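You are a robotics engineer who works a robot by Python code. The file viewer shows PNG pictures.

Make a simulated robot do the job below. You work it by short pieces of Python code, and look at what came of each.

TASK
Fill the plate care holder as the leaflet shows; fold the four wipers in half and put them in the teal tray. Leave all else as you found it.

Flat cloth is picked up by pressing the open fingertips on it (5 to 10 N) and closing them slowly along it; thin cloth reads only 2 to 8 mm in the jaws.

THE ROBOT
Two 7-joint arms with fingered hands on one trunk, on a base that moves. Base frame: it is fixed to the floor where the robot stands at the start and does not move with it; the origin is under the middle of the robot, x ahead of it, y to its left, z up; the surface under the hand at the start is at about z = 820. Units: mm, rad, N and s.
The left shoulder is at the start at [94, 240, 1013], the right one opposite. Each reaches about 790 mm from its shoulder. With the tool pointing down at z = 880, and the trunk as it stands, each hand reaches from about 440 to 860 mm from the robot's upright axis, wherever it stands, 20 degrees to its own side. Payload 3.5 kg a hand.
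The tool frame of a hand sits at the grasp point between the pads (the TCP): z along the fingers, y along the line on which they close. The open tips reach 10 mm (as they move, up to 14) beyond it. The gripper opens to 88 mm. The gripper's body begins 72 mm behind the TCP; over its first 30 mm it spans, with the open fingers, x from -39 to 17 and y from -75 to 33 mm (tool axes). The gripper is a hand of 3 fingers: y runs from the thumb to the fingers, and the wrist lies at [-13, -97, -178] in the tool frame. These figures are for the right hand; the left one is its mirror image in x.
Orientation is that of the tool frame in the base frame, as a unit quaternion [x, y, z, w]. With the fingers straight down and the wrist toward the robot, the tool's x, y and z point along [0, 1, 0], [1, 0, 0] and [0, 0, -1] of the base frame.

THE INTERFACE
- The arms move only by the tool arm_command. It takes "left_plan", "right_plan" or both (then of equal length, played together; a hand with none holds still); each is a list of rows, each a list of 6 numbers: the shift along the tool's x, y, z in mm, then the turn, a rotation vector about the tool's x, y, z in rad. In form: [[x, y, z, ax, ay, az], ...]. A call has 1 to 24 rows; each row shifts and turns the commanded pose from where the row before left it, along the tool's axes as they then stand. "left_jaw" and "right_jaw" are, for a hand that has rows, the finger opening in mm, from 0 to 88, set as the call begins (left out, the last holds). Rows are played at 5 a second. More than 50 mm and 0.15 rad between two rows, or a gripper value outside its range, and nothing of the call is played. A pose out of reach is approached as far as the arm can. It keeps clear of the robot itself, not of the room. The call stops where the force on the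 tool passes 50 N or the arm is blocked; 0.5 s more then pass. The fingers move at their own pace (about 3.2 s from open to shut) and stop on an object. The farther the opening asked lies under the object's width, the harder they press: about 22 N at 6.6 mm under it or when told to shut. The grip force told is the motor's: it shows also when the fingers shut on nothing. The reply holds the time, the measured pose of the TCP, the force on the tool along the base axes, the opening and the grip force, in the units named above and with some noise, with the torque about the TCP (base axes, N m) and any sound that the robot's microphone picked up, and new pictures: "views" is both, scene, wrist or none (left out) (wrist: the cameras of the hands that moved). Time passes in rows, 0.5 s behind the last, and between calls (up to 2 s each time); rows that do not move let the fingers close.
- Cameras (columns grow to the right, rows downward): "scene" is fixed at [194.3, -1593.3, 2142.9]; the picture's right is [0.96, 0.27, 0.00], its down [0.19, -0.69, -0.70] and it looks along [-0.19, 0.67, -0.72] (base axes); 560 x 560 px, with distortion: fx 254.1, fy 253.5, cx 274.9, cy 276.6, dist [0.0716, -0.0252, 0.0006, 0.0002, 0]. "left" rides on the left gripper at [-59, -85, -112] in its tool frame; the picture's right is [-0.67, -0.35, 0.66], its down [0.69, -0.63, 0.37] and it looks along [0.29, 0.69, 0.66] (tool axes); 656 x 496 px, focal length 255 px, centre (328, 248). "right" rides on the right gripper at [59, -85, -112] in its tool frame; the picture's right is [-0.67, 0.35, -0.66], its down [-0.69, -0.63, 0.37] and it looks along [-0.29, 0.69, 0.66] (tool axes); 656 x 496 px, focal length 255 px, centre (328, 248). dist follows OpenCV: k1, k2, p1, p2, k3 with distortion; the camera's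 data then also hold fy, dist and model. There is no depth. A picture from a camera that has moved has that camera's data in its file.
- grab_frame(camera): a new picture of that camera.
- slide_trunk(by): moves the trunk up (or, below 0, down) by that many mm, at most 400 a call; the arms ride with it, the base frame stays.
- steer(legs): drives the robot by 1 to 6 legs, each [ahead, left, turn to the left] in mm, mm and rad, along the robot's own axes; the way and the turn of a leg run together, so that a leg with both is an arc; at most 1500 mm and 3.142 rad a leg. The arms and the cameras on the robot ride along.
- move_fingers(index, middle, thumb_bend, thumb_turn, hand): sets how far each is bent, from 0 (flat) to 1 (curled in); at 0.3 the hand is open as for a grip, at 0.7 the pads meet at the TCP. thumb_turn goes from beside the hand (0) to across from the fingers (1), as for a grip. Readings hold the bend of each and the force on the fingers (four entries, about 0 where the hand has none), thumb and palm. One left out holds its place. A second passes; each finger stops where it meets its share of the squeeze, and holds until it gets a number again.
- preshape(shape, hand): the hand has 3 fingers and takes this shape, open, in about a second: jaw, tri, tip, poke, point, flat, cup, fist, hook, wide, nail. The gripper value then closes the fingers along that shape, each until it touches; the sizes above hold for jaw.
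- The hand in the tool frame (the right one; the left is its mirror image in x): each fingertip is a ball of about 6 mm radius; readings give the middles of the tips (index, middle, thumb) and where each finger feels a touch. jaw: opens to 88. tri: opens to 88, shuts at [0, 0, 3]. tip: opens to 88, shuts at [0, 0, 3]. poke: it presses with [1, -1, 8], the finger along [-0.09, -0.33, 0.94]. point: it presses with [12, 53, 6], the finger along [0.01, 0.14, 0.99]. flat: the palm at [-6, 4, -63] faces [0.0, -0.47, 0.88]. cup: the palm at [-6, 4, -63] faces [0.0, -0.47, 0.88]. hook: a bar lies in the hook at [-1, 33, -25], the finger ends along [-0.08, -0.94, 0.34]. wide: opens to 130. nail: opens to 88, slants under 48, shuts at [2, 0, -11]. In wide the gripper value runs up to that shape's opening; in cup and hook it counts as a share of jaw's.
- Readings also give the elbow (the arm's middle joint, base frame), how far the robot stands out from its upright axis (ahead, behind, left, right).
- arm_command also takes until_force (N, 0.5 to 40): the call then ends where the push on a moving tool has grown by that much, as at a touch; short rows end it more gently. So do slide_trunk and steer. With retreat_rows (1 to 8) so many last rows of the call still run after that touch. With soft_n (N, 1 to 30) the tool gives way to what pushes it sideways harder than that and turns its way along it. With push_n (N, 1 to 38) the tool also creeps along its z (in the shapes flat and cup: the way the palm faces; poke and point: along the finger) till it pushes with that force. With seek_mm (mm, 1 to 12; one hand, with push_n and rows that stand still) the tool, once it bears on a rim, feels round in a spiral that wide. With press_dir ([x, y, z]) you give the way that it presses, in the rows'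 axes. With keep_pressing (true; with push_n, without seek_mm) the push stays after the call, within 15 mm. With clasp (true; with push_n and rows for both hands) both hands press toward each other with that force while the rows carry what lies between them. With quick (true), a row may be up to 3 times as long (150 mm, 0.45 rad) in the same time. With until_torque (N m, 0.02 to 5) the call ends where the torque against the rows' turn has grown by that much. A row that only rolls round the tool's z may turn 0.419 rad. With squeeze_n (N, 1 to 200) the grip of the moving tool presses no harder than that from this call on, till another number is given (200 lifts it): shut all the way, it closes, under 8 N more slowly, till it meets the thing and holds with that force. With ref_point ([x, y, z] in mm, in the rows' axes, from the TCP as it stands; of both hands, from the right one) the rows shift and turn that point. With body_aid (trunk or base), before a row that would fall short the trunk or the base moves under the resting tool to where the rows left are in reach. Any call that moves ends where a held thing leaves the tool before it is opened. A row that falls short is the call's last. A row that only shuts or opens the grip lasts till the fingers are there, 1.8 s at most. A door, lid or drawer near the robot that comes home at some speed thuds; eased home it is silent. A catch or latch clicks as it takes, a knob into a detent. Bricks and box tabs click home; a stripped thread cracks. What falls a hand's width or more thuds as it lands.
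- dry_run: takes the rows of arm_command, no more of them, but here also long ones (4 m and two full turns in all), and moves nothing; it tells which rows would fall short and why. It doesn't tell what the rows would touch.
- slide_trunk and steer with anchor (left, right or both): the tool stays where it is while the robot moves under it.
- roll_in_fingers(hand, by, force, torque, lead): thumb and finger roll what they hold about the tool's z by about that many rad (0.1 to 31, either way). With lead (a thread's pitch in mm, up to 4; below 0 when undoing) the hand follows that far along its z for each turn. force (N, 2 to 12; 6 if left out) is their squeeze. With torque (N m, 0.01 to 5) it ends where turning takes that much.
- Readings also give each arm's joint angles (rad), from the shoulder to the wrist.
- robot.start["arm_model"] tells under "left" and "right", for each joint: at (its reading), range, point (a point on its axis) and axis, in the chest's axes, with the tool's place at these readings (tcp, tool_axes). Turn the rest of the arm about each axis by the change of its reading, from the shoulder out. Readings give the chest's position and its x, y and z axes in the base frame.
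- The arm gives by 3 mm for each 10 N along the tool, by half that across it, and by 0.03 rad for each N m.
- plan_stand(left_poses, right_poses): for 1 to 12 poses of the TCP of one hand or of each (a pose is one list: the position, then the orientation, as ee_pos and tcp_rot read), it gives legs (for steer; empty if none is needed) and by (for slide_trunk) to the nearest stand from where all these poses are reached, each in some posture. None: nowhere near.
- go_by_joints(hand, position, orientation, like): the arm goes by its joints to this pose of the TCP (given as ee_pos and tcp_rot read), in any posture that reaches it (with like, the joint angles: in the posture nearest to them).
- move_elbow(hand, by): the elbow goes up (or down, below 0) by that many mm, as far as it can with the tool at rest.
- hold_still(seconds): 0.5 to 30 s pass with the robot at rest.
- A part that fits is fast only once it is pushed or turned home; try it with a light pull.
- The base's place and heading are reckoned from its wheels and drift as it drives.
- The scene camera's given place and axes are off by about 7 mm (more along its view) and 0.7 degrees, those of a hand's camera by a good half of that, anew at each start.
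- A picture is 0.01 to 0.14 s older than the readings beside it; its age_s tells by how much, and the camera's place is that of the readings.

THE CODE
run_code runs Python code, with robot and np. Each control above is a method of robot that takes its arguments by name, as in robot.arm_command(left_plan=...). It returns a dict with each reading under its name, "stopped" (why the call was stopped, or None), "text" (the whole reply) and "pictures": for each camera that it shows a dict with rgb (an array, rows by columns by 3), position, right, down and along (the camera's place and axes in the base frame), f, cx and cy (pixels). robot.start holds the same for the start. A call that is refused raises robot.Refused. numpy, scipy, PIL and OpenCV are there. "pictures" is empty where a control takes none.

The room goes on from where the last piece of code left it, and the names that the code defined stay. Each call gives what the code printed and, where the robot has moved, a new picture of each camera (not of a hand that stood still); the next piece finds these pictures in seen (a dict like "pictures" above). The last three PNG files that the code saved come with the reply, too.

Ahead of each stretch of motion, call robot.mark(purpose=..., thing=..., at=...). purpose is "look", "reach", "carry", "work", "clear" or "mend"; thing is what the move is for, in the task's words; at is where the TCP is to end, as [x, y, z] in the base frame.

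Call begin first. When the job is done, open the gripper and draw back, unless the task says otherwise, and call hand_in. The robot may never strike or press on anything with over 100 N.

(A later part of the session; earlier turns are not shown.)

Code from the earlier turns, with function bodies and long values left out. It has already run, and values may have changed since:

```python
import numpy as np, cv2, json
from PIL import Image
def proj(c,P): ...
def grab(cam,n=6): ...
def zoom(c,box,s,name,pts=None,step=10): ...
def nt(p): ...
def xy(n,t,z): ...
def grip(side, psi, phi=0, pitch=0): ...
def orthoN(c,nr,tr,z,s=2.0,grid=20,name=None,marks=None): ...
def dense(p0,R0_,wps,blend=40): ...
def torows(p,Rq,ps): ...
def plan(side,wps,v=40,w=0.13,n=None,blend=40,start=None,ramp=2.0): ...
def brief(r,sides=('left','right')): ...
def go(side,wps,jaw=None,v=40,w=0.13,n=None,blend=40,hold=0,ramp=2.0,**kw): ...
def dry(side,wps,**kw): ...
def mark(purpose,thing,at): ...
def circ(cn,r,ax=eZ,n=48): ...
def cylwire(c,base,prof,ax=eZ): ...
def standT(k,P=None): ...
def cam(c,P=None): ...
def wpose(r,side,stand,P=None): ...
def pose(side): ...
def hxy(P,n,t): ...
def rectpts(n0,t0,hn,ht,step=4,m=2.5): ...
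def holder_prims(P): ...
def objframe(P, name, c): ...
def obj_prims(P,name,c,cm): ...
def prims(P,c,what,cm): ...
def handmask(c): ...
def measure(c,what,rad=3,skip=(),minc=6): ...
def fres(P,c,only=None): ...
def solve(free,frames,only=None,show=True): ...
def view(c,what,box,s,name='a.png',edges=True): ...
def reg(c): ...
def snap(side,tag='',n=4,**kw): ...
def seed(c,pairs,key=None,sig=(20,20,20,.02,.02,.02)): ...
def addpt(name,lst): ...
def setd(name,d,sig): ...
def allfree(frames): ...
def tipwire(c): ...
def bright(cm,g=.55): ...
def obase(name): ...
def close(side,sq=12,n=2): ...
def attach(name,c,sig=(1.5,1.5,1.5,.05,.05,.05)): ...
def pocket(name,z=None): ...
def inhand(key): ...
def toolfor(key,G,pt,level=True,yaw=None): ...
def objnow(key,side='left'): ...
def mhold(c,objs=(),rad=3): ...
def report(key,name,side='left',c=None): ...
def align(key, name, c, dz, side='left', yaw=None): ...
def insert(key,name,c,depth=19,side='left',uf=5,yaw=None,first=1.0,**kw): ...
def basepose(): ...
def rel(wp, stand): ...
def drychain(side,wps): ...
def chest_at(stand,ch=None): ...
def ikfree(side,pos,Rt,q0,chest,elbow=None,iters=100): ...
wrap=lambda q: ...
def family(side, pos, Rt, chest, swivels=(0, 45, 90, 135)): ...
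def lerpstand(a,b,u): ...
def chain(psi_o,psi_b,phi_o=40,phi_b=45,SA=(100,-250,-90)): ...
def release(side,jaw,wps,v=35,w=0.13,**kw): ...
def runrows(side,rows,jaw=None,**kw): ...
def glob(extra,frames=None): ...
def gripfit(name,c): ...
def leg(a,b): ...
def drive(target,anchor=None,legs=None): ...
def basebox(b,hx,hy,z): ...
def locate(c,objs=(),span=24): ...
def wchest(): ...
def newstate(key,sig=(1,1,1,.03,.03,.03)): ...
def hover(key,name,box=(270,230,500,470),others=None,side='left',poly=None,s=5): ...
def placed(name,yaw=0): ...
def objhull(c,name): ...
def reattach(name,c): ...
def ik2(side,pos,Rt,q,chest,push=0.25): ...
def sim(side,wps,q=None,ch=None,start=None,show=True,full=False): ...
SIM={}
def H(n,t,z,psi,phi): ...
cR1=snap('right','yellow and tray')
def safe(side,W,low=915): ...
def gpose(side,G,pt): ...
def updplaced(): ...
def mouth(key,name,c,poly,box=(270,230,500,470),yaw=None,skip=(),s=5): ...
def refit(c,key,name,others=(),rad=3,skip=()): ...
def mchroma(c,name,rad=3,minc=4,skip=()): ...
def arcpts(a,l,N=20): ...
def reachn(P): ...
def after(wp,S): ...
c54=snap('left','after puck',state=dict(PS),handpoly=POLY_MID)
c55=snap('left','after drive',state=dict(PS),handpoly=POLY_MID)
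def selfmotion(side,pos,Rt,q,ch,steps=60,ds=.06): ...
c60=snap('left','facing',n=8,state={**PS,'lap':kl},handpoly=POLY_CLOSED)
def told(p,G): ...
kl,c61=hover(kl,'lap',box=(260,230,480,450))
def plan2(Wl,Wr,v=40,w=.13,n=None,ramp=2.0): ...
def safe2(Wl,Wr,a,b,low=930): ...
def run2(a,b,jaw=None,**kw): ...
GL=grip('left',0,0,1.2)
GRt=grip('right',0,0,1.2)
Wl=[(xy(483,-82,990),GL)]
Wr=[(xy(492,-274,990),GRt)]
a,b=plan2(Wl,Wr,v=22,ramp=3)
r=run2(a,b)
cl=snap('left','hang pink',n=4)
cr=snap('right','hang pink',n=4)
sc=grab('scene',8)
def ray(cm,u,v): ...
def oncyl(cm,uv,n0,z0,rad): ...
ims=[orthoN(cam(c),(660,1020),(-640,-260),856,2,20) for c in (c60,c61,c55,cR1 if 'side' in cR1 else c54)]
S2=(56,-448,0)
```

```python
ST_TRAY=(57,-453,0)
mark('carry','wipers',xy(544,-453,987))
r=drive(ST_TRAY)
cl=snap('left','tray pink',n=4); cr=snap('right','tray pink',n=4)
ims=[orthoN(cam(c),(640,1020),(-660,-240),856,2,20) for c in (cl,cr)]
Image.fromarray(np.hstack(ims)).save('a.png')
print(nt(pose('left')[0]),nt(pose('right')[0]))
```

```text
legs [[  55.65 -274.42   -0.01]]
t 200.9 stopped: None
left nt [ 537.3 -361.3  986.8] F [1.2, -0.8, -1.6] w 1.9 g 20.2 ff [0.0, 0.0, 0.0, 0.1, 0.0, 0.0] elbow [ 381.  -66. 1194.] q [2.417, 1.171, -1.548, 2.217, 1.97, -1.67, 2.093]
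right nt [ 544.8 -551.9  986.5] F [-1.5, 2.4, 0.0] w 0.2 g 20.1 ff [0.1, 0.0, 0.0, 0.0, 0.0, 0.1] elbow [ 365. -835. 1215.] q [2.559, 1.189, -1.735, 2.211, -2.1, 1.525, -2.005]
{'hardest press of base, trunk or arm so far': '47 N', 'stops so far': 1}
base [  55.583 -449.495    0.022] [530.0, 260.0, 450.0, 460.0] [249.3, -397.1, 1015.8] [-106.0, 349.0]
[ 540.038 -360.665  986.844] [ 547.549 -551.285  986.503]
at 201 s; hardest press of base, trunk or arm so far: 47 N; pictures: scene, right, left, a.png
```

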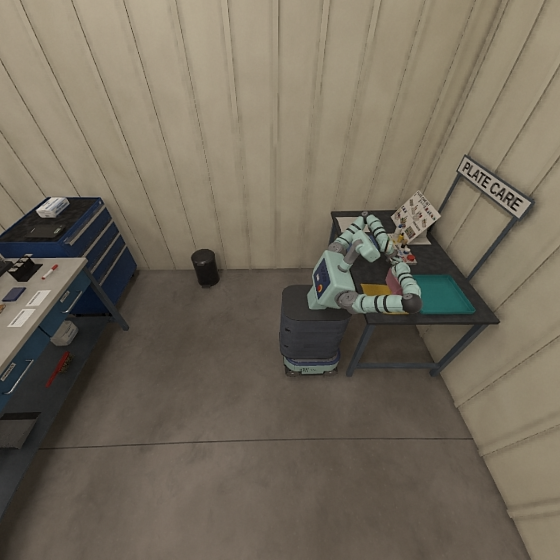

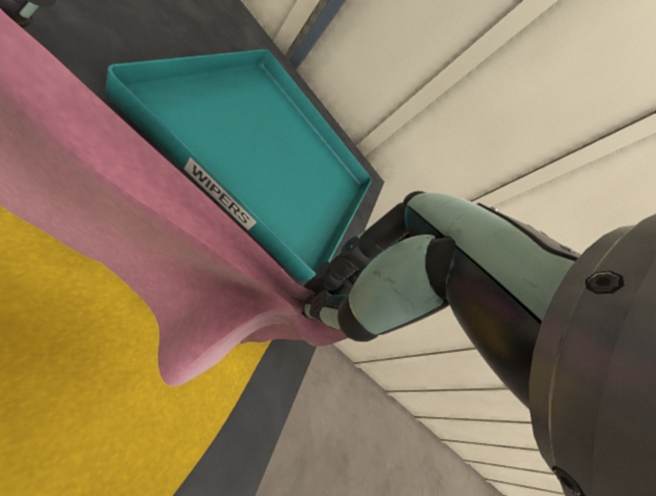

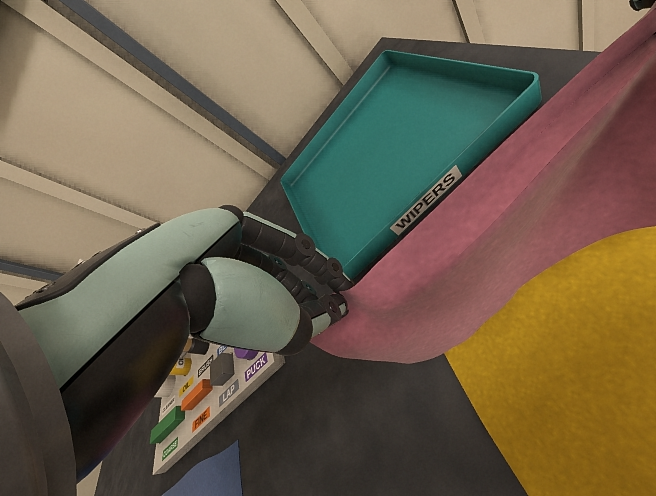

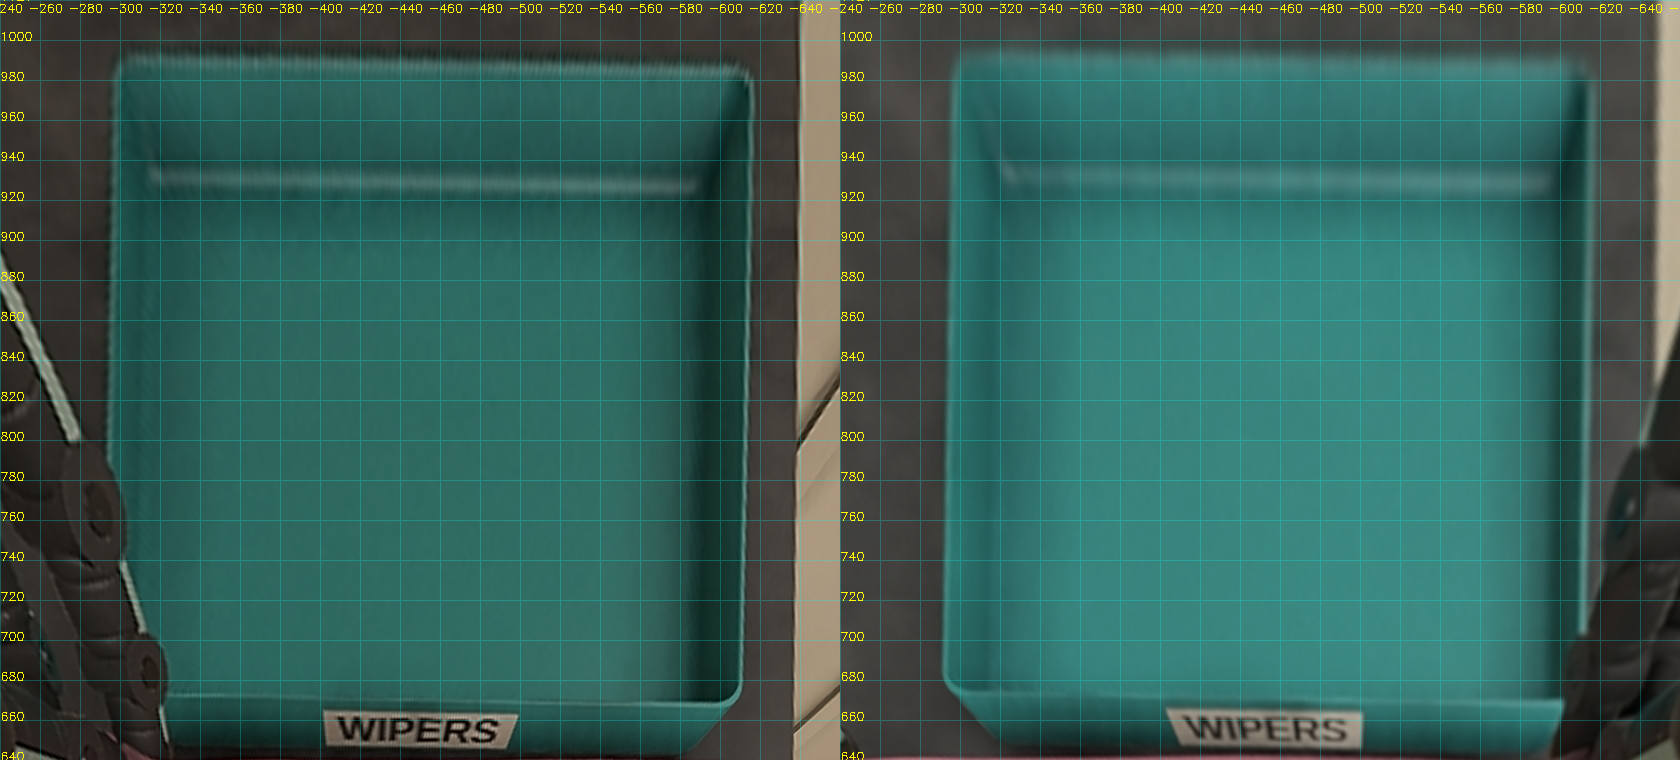

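```python
TL,TR=-358,-549
def pair(n,z,pit,dn=(0,0),bl=None,tl=None,tr=None):
    l=(xy(n+dn[0],TL if tl is None else tl,z),grip('left',0,0,pit)); r=(xy(n+dn[1],TR if tr is None else tr,z),grip('right',0,0,pit))
    return (l+((bl,) if bl is not None else ()),r+((bl,) if bl is not None else ()))
def pairs(L,dn=(0,0)):
    P=[pair(*x[:3],dn=dn,bl=x[3] if len(x)>3 else None) for x in L]; return [p[0] for p in P],[p[1] for p in P]
for pit in (25,40,50):
  for n_ in (900,915,930,945):
    Wl,Wr=pairs([(740,990,pit*.6,80),(n_,950,pit)],dn=(-3,5))
    a,b=plan2(Wl,Wr,v=35); d=robot.dry_run(left_plan=a,right_plan=b)['text']
    sim('left',Wl,show=False); ql=SIM['q'].copy(); el=SIM['err']; sim('right',Wr,show=False)
    print(pit,n_,round(el,1),round(SIM['err'],1),ql.round(2),SIM['q'].round(2),d[:110].replace('\n','|'))
```

```text
25 900 0.1 0.1 [ 1.99  0.6  -1.49  0.82  1.19 -0.9   1.26] [ 2.06  0.57 -1.7   0.75 -2.22  0.79 -2.32] every row is in reach|left fingertips at the last pose, as now bent (base frame): [[969.0, -89.0, 950.0], [961
25 915 0.2 0.1 [ 1.99  0.51 -1.47  0.64  1.24 -0.84  1.12] [ 2.03  0.47 -1.65  0.53 -2.11  0.75 -2.5 ] every row is in reach|left fingertips at the last pose, as now bent (base frame): [[983.0, -84.0, 950.0], [975
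25 930 0.4 8.7 [ 2.    0.3  -1.38  0.2   1.39 -0.74  0.75] [ 2.    0.27 -1.55  0.1  -1.89  0.69 -2.85] left hand would fall short: row 14 (row 14: the arm is stretched; short by 5.0 mm and 0.0 rad; the last pose i
25 945 45.4 61.8 [ 1.98  0.43 -1.61  0.45  1.41 -0.71  0.98] [ 2.01  0.32 -1.86  0.18 -1.56  0.66 -2.81] left hand would fall short: row 13, 14 (row 13: the arm is stretched; short by 14.0 mm and 0.017 rad; the last
40 900 0.0 0.0 [ 1.94  0.68 -1.56  1.07  0.65 -0.89  1.78] [ 2.09  0.65 -1.9   1.02 -2.81  0.76 -1.59] every row is in reach|left fingertips at the last pose, as now bent (base frame): [[969.0, -89.0, 952.0], [961
40 915 0.0 0.0 [ 1.94  0.63 -1.56  0.95  0.66 -0.81  1.71] [ 2.07  0.59 -1.89  0.89 -2.74  0.68 -1.63] every row is in reach|left fingertips at the last pose, as now bent (base frame): [[983.0, -85.0, 952.0], [975
40 930 0.1 0.1 [ 1.94  0.56 -1.57  0.8   0.68 -0.72  1.63] [ 2.04  0.52 -1.87  0.72 -2.64  0.6  -1.71] every row is in reach|left fingertips at the last pose, as now bent (base frame): [[997.0, -80.0, 952.0], [990
40 945 0.3 0.1 [ 1.94  0.47 -1.58  0.6   0.74 -0.61  1.51] [ 1.99  0.42 -1.81  0.48 -2.47  0.5  -1.9 ] every row is in reach|left fingertips at the last pose, as now bent (base frame): [[1012.0, -76.0, 952.0], [10
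50 900 0.0 37.2 [ 1.9   0.69 -1.59  1.14  0.34 -0.96  2.08] [ 2.32  0.43 -2.55  1.08 -2.84  0.77 -0.74] right hand would fall short: row 11, 12 (row 11: joint 3, 5 at its end (1 is at the shoulder); short by 28.0 m
50 915 0.0 27.1 [ 1.89  0.64 -1.59  1.02  0.32 -0.88  2.05] [ 2.26  0.41 -2.55  0.96 -2.84  0.7  -0.77] right hand would fall short: row 11 (row 11: joint 3, 5 at its end (1 is at the shoulder); short by 13.0 mm an
50 930 0.0 15.3 [ 1.89  0.59 -1.6   0.89  0.3  -0.79  2.01] [ 2.2   0.38 -2.55  0.81 -2.84  0.62 -0.81] every row is in reach|left fingertips at the last pose, as now bent (base frame): [[997.0, -80.0, 953.0], [989
50 945 0.1 11.5 [ 1.9   0.51 -1.6   0.72  0.29 -0.68  1.97] [ 2.1   0.38 -2.42  0.63 -2.84  0.54 -0.97] every row is in reach|left fingertips at the last pose, as now bent (base frame): [[1011.0, -76.0, 953.0], [10
at 202 s; hardest press of base, trunk or arm so far: 47 N; pictures: scene
```

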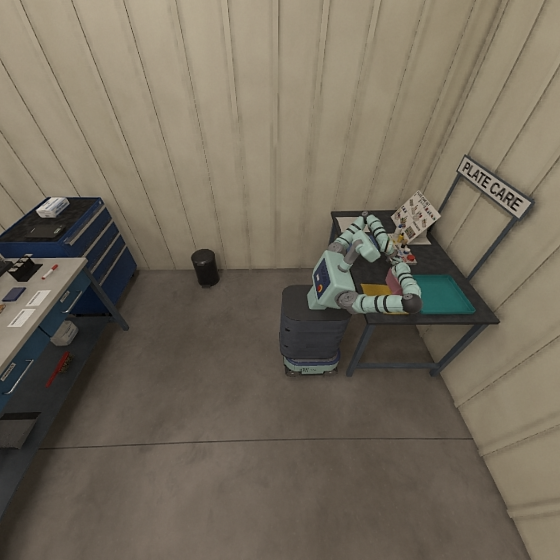

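```python
DN=(-3,5)
Wl,Wr=pairs([(760,990,16,90),(935,955,38)],dn=DN)
a,b=plan2(Wl,Wr,v=32,ramp=4); safe2(Wl,Wr,a,b)
W2l,W2r=pairs([(905,925,34),(870,895,28),(835,865,23),(812,843,20)],dn=DN)
sim('left',Wl+W2l); sim('right',Wr+W2r)
mark('carry','wipers',xy(812,-453,843)); r=run2(a,b)
cl=snap('left','far pink',n=4); cr=snap('right','far pink',n=4)
sc=grab('scene',8); zoom(sc,(380,240,490,330),9,'a.png',step=0)
```

```text
left elbow lowest 1048 err 0.1 q [ 1.95  0.53 -1.53  0.7   0.79 -0.69  1.48]
right elbow lowest 1054 err 0.2 q [ 1.99  0.49 -1.7   0.61 -2.55  0.6  -1.98]
17 rows: every row is in reach
sim [ 757. -358.  990.] err 0.0 q [ 2.14  0.95 -1.5   1.56  1.45 -1.36  1.64] elbow [ 446. -112. 1132.] lowest 1132
sim [ 932. -358.  955.] err 0.1 q [ 1.95  0.53 -1.53  0.7   0.79 -0.69  1.48] elbow [ 486. -216. 1048.] lowest 1048
sim [ 902. -358.  925.] err 0.0 q [ 1.91  0.63 -1.52  0.96  0.8  -0.84  1.59] elbow [ 484. -183. 1047.] lowest 1047
sim [ 867. -358.  895.] err 0.0 q [ 1.89  0.71 -1.52  1.15  0.89 -0.97  1.64] elbow [ 480. -159. 1047.] lowest 1047
sim [ 832. -358.  865.] err 0.0 q [ 1.87  0.76 -1.53  1.31  0.95 -1.07  1.7 ] elbow [ 476. -141. 1044.] lowest 1044
sim [ 809. -358.  843.] err 0.0 q [ 1.84  0.79 -1.54  1.4   0.98 -1.12  1.75] elbow [ 474. -132. 1040.] lowest 1040
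sim [ 765. -549.  990.] err 0.0 q [ 2.31  0.93 -1.78  1.53 -2.28  1.17 -2.15] elbow [ 435. -783. 1167.] lowest 1167
sim [ 940. -549.  955.] err 0.2 q [ 1.99  0.49 -1.7   0.61 -2.55  0.6  -1.98] elbow [ 486. -678. 1054.] lowest 1054
sim [ 910. -549.  925.] err 0.0 q [ 2.01  0.61 -1.77  0.9  -2.63  0.73 -1.85] elbow [ 484. -711. 1067.] lowest 1059
sim [ 875. -549.  895.] err 0.0 q [ 2.04  0.68 -1.84  1.1  -2.59  0.81 -1.83] elbow [ 479. -731. 1080.] lowest 1072
sim [ 840. -549.  865.] err 0.0 q [ 2.06  0.73 -1.88  1.27 -2.58  0.88 -1.79] elbow [ 475. -745. 1087.] lowest 1083
sim [ 817. -549.  843.] err 0.0 q [ 2.06  0.76 -1.91  1.36 -2.59  0.91 -1.75] elbow [ 474. -751. 1089.] lowest 1088
t 205.4 stopped: None
left nt [ 930.7 -357.7  955.1] F [3.7, -3.8, -1.3] w 1.4 g 20.3 ff [0.0, 0.0, 0.0, 0.0, 0.0, 0.0] elbow [ 482. -214. 1048.] q [1.944, 0.525, -1.491, 0.693, 0.794, -0.695, 1.435]
right nt [ 939.6 -548.   954.9] F [-1.2, 2.9, 0.3] w 0.2 g 19.3 ff [0.1, 0.0, 0.0, 0.0, 0.0, 0.0] elbow [ 483. -671. 1054.] q [1.995, 0.478, -1.677, 0.579, -2.522, 0.593, -2.025]
{"left joints allow a turn about the tool's z of": [0.175, -0.349], "right joints allow a turn about the tool's z of": [0.349, -0.175], 'hardest press of base, trunk or arm so far': '47 N', 'stops so far': 1}
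at 206 s; hardest press of base, trunk or arm so far: 47 N; pictures: scene, right, left, a.png
```

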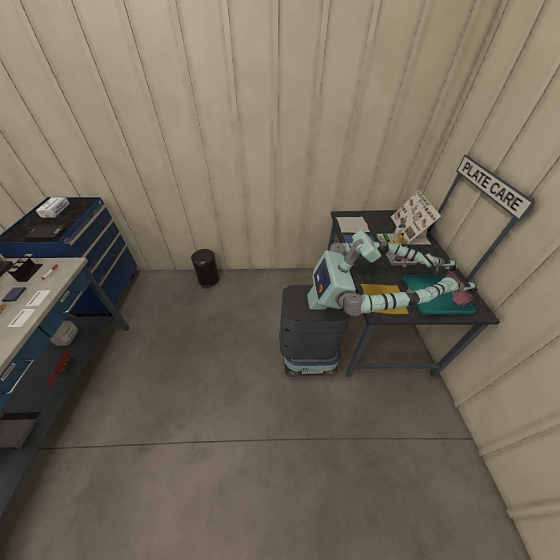

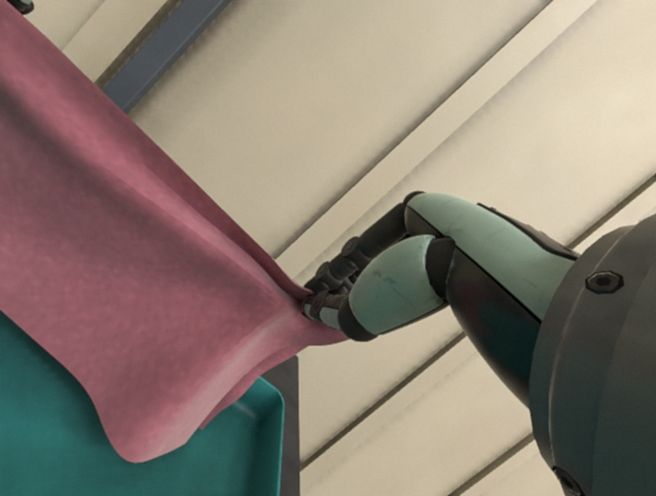

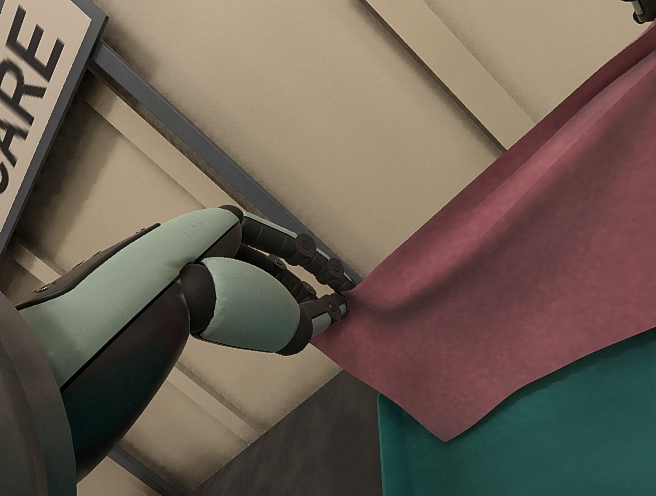

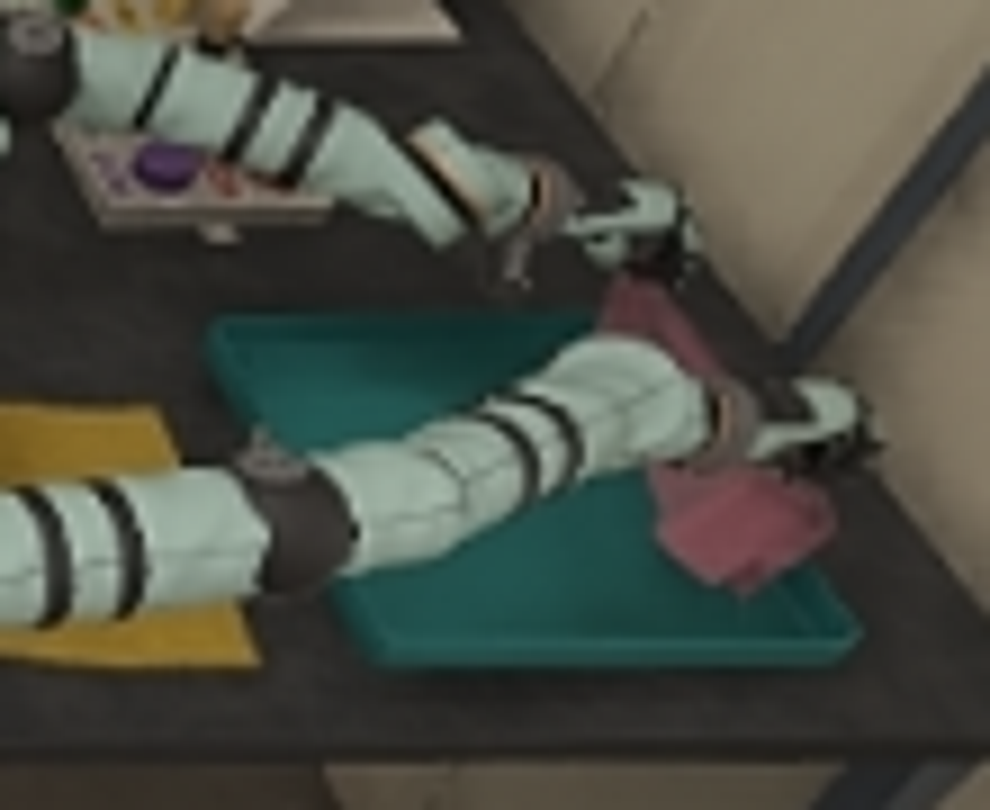

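```python
def curve3d(c1,P1,c2,P2):
    # for points P1 in c1 find where their rays cross the polyline P2 of c2
    out=[]; P2=np.array(P2,float)
    for uv in P1:
        o,d=ray(c1,*uv); s=np.arange(80,420,.5); X=o+s[:,None]*d; q=proj(c2,X)
        best=(1e9,None)
        for i in range(len(P2)-1):
            a_,b_=P2[i],P2[i+1]; u=np.clip(((q-a_)@(b_-a_))/((b_-a_)@(b_-a_)),0,1); e=np.linalg.norm(q-(a_+u[:,None]*(b_-a_)),axis=1); e=np.nan_to_num(e,nan=1e9); j=e.argmin()
            if e[j]<best[0]: best=(e[j],X[j])
        out.append((uv,round(best[0],1),nt(best[1]).round()))
    return out
def pinkmask(img):
    i=img.astype(float); return (i[...,0]>i[...,1]*1.25)&(i[...,0]>45)
def lower_edge(m,us):
    return [(u,int(np.nonzero(m[:,u])[0].max())) for u in us if m[:,u].any()]
PL=lower_edge(pinkmask(cl['rgb']),range(440,655,15)); PR=lower_edge(pinkmask(cr['rgb']),range(2,200,8))
for x in curve3d(cam(cl),PL,cam(cr),PR): print(x, oncyl(cam(cl),x[0],937,950,105))
for uv in PR[::3]+[(200,428),(240,400),(262,375)]: print(uv,oncyl(cam(cr),uv,937,950,105))
```

```text
((440, 438), np.float64(190.0), array([1061., -261.,  701.])) [ 934. -338.  845.]
((455, 436), np.float64(164.9), array([1060., -277.,  693.])) [ 931. -348.  845.]
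((470, 427), np.float64(127.3), array([1065., -298.,  688.])) [ 930. -359.  845.]
((485, 416), np.float64(89.7), array([1070., -319.,  685.])) [ 931. -371.  845.]
((500, 404), np.float64(54.4), array([1074., -342.,  682.])) [ 933. -382.  845.]
((515, 392), np.float64(23.1), array([1078., -365.,  681.])) [ 934. -393.  845.]
((530, 384), np.float64(2.9), array([1078., -384.,  680.])) [ 934. -402.  845.]
((545, 377), np.float64(1.8), array([1024., -405.,  740.])) [ 933. -410.  845.]
((560, 370), np.float64(0.7), array([ 989., -419.,  779.])) [ 932. -419.  845.]
((575, 362), np.float64(0.7), array([ 963., -429.,  808.])) [ 931. -427.  845.]
((590, 355), np.float64(0.0), array([ 947., -436.,  826.])) [ 930. -434.  845.]
((605, 348), np.float64(0.0), array([ 938., -443.,  835.])) [ 929. -441.  845.]
((620, 343), np.float64(0.0), array([ 944., -451.,  826.])) [ 927. -447.  845.]
((635, 337), np.float64(0.0), array([ 939., -457.,  830.])) [ 926. -453.  846.]
((650, 331), np.float64(0.0), array([ 937., -463.,  831.])) [ 925. -459.  846.]
(2, 310) [ 930. -442.  845.]
(26, 331) [ 927. -456.  845.]
(50, 353) [ 924. -471.  846.]
(74, 375) [ 920. -485.  846.]
(98, 413) [ 909. -505.  849.]
(122, 455) [ 896. -524.  853.]
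(146, 458) [ 900. -534.  852.]
(170, 448) [ 911. -544.  848.]
(194, 428) [ 929. -554.  845.]
(200, 428) [ 931. -557.  845.]
(240, 400) [ 962. -578.  848.]
(262, 375) [ 986. -588.  857.]
at 206 s; hardest press of base, trunk or arm so far: 47 N; pictures: none, as the robot has not moved
```

```python
Wl,Wr=pairs([(912,940,35,15),(875,918,30,20),(838,886,24,20),(808,853,20)],dn=DN)
a,b=plan2(Wl,Wr,v=14,ramp=2); safe2(Wl,Wr,a,b)
r=run2(a,b)
cl=snap('left','lay pink',n=4); cr=snap('right','lay pink',n=4)
ims=[orthoN(cam(c),(700,1020),(-640,-270),830,2.2,20) for c in (cl,cr)]
Image.fromarray(np.hstack(ims)).save('b.png')
sc=grab('scene',8); zoom(sc,(380,240,490,330),9,'a.png',step=0)
```

```text
left elbow lowest 1039 err 0.0 q [ 1.84  0.81 -1.49  1.43  0.99 -1.17  1.74]
right elbow lowest 1061 err 0.1 q [ 2.08  0.79 -1.89  1.4  -2.59  0.94 -1.77]
14 rows: every row is in reach
t 209.0 stopped: None
left nt [ 801.  -358.5  852.6] F [2.3, -2.6, -0.5] w 1.4 g 19.9 ff [0.0, 0.0, 0.1, 0.1, 0.0, 0.0] elbow [ 468. -126. 1048.] q [1.869, 0.81, -1.538, 1.435, 0.997, -1.154, 1.763]
right nt [ 808.  -549.2  852.8] F [-0.2, 3.7, 0.5] w 0.2 g 19.8 ff [0.1, 0.0, 0.1, 0.0, 0.0, 0.0] elbow [ 467. -764. 1084.] q [2.021, 0.803, -1.794, 1.41, -2.644, 0.993, -1.827]
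{"left joints allow a turn about the tool's z of": [0.524, -1.396], "right joints allow a turn about the tool's z of": [1.396, -0.524], 'hardest press of base, trunk or arm so far': '47 N', 'stops so far': 1}
at 209 s; hardest press of base, trunk or arm so far: 47 N; pictures: scene, right, left, b.png, a.png
```

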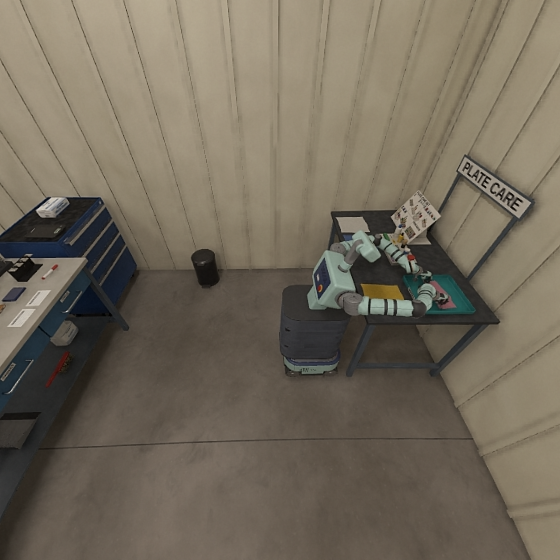

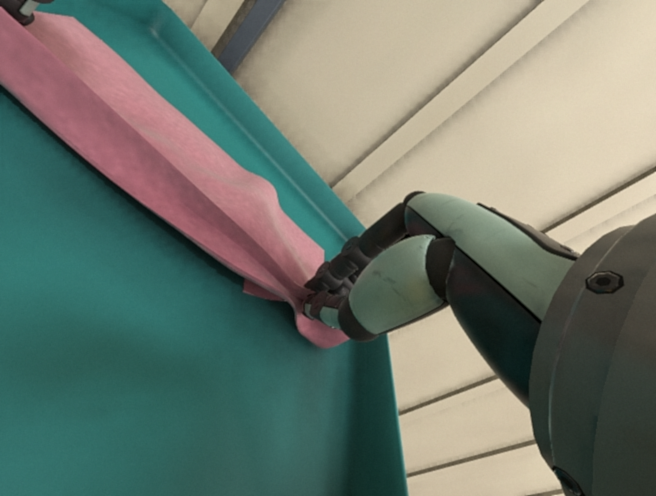

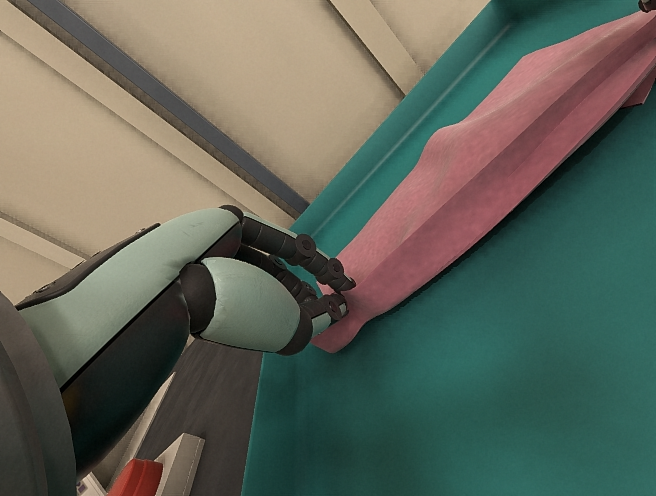

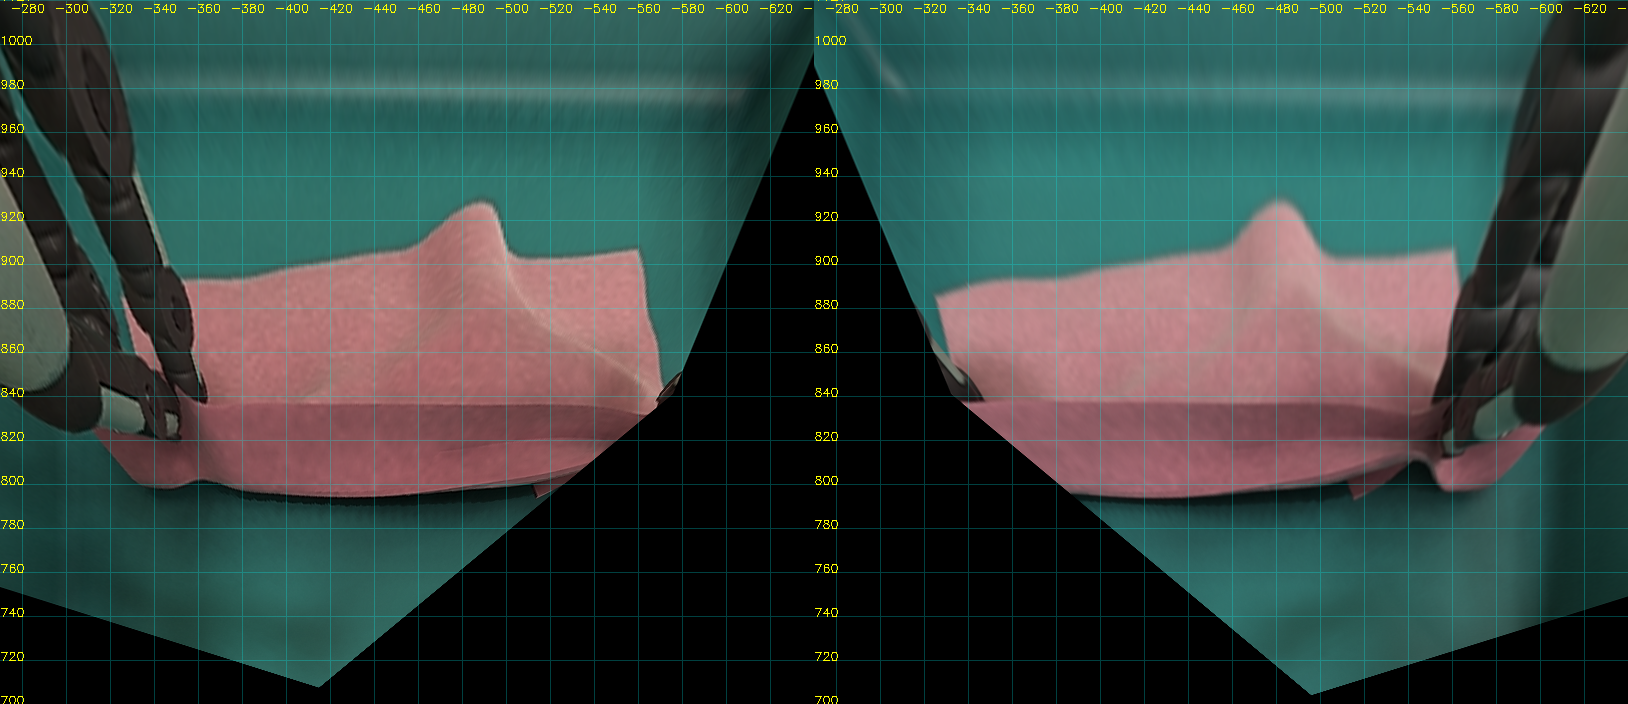

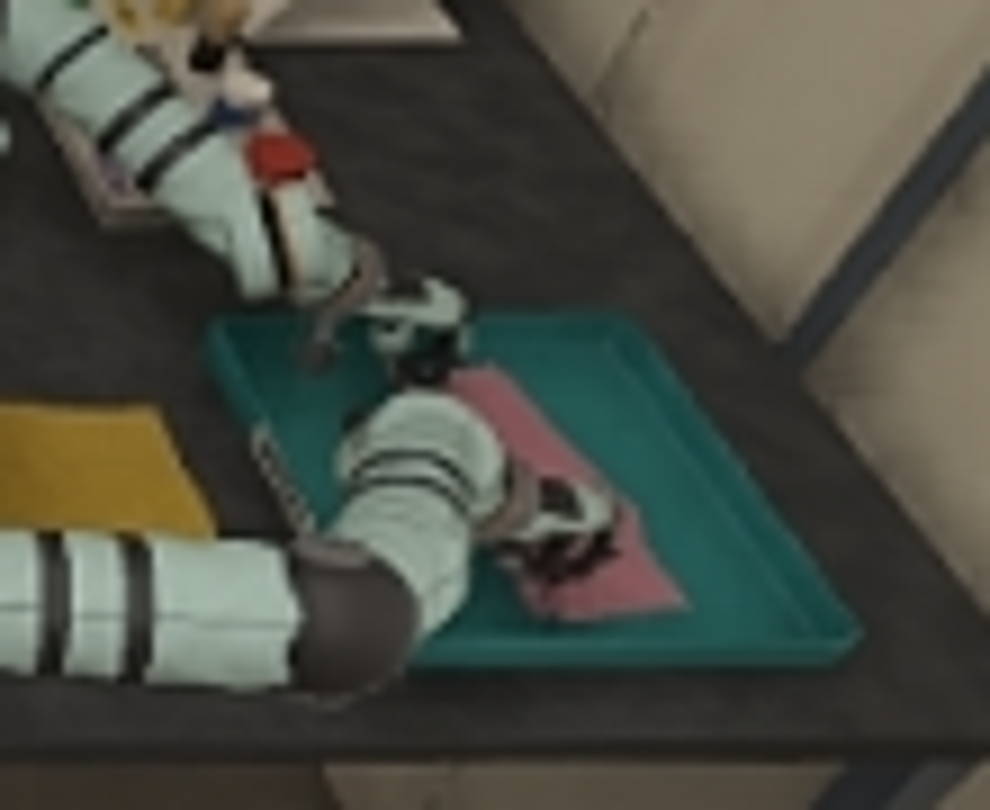

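```python
cl=snap('left','lay pink',n=12); cr=snap('right','lay pink',n=12)
zoom(cam(cr),(150,130,400,380),5,'a.png',step=0); zoom(cam(cl),(400,0,656,256),5,'b.png',step=0); zoom(cam(cl),(290,200,490,380),5,'c.png',step=0)
```

```text
at 209 s; hardest press of base, trunk or arm so far: 47 N; pictures: a.png, b.png, c.png
```

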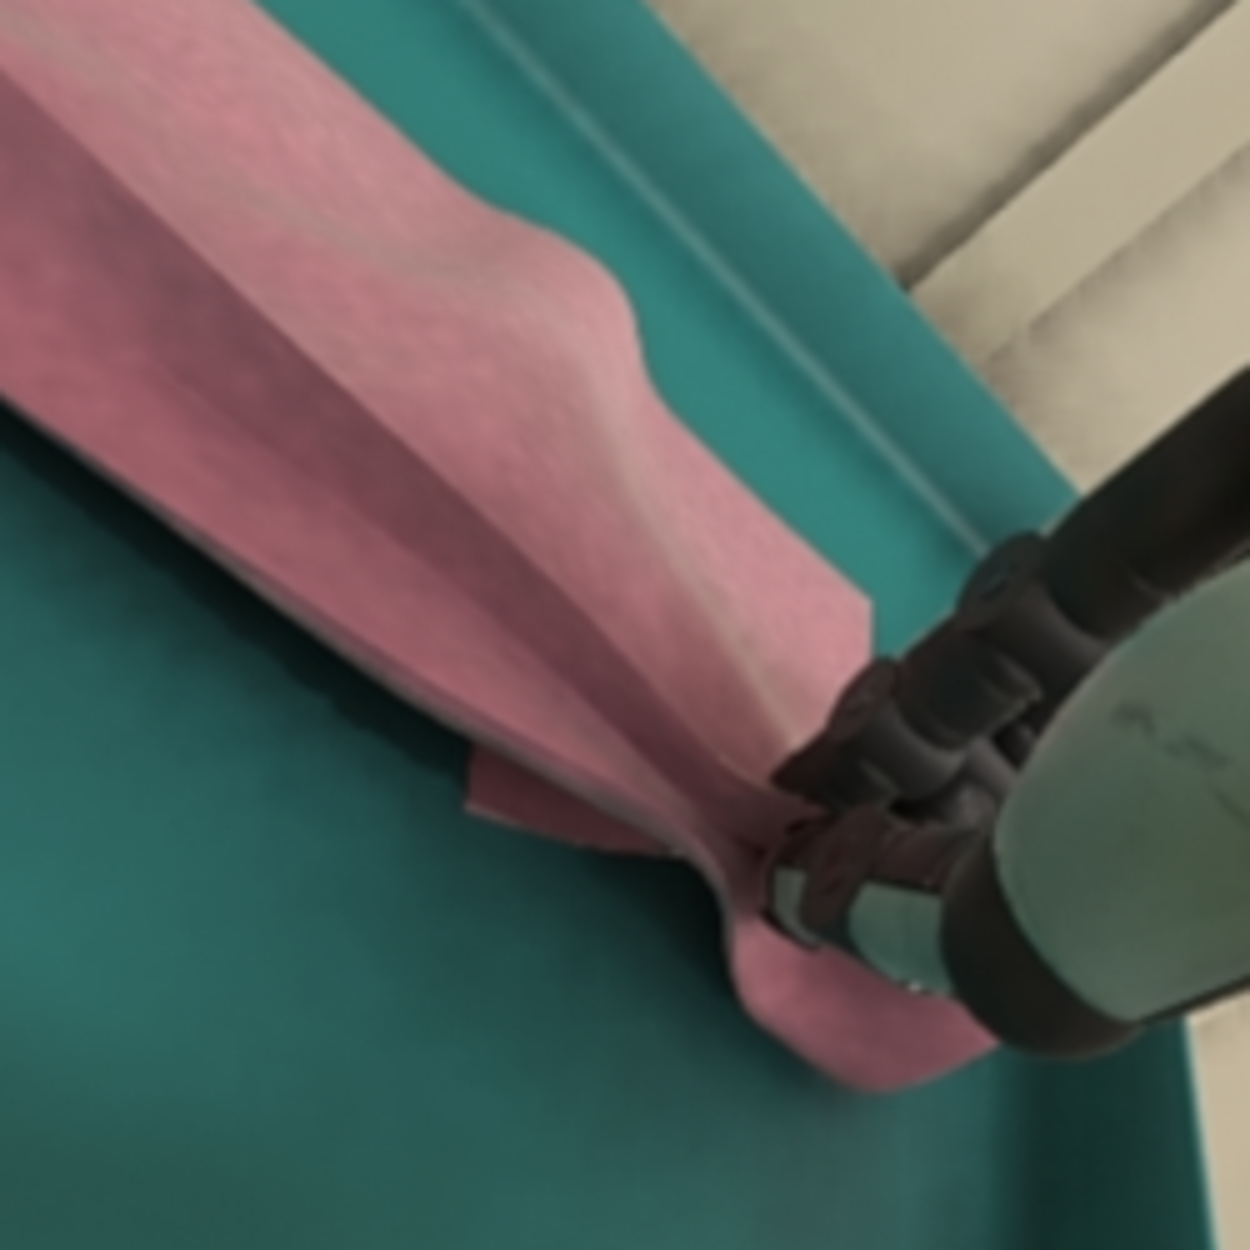

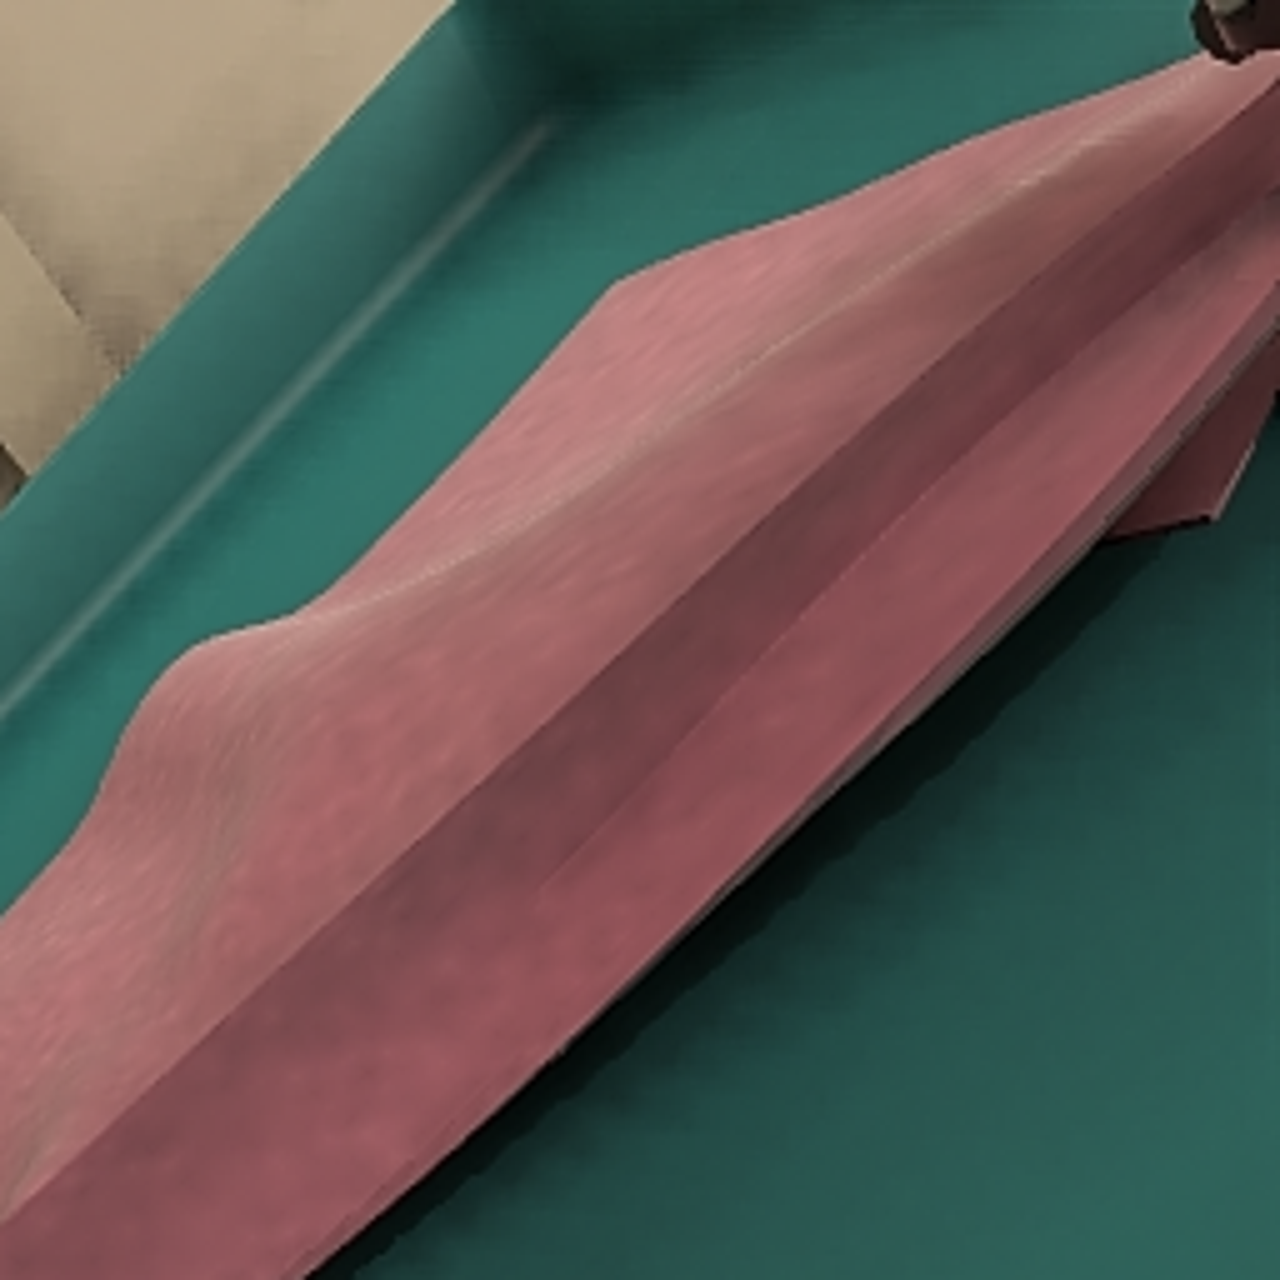

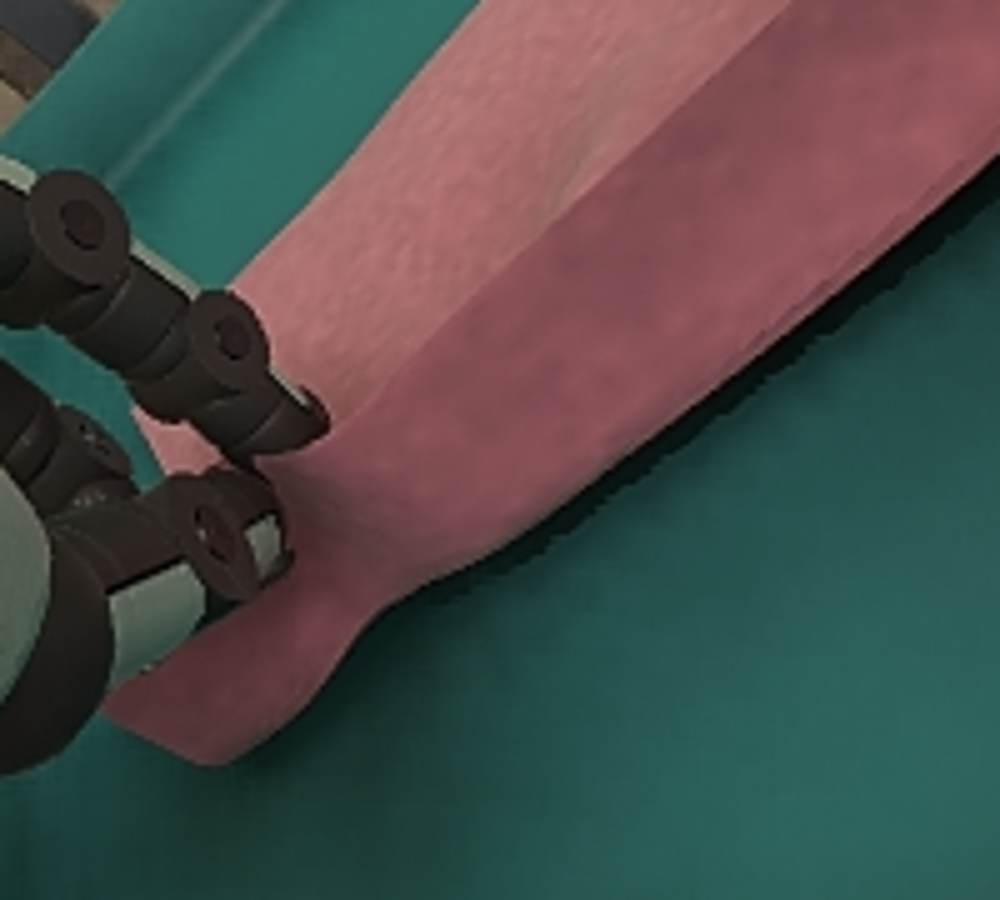

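```python
TL,TR=-355,-552
Wl,Wr=pairs([(850,900,28,30),(925,975,38)],dn=DN)
a,b=plan2(Wl,Wr,v=20,ramp=2); safe2(Wl,Wr,a,b)
mark('mend','wipers',xy(925,-453,975)); r=run2(a,b)
cl=snap('left','rehang pink',n=8); cr=snap('right','rehang pink',n=8)
sc=grab('scene',12); zoom(sc,(420,250,490,320),12,'a.png',step=0)
zoom(cam(cr),(60,250,360,496),4,'b.png',step=0)
```

```text
left elbow lowest 1048 err 0.0 q [ 1.97  0.6  -1.51  0.83  0.81 -0.77  1.5 ]
right elbow lowest 1083 err 0.1 q [ 2.08  0.57 -1.83  0.77 -2.52  0.63 -1.88]
11 rows: every row is in reach
t 211.6 stopped: None
left nt [ 920.3 -357.5  974.6] F [3.2, -6.7, -1.9] w 1.2 g 20.1 ff [0.0, 0.1, 0.1, 0.0, 0.1, 0.1] elbow [ 480. -199. 1062.] q [1.972, 0.585, -1.494, 0.806, 0.813, -0.766, 1.471]
right nt [ 929.  -551.1  974.5] F [-3.4, 6.1, 0.1] w 0.2 g 19.8 ff [0.0, 0.1, 0.0, 0.0, 0.1, 0.0] elbow [ 480. -691. 1075.] q [2.039, 0.562, -1.695, 0.724, -2.543, 0.654, -1.998]
{"left joints allow a turn about the tool's z of": [0.349, -0.524], "right joints allow a turn about the tool's z of": [0.524, -0.349], 'hardest press of base, trunk or arm so far': '47 N', 'stops so far': 1}
at 213 s; hardest press of base, trunk or arm so far: 47 N; pictures: scene, right, left, a.png, b.png
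```

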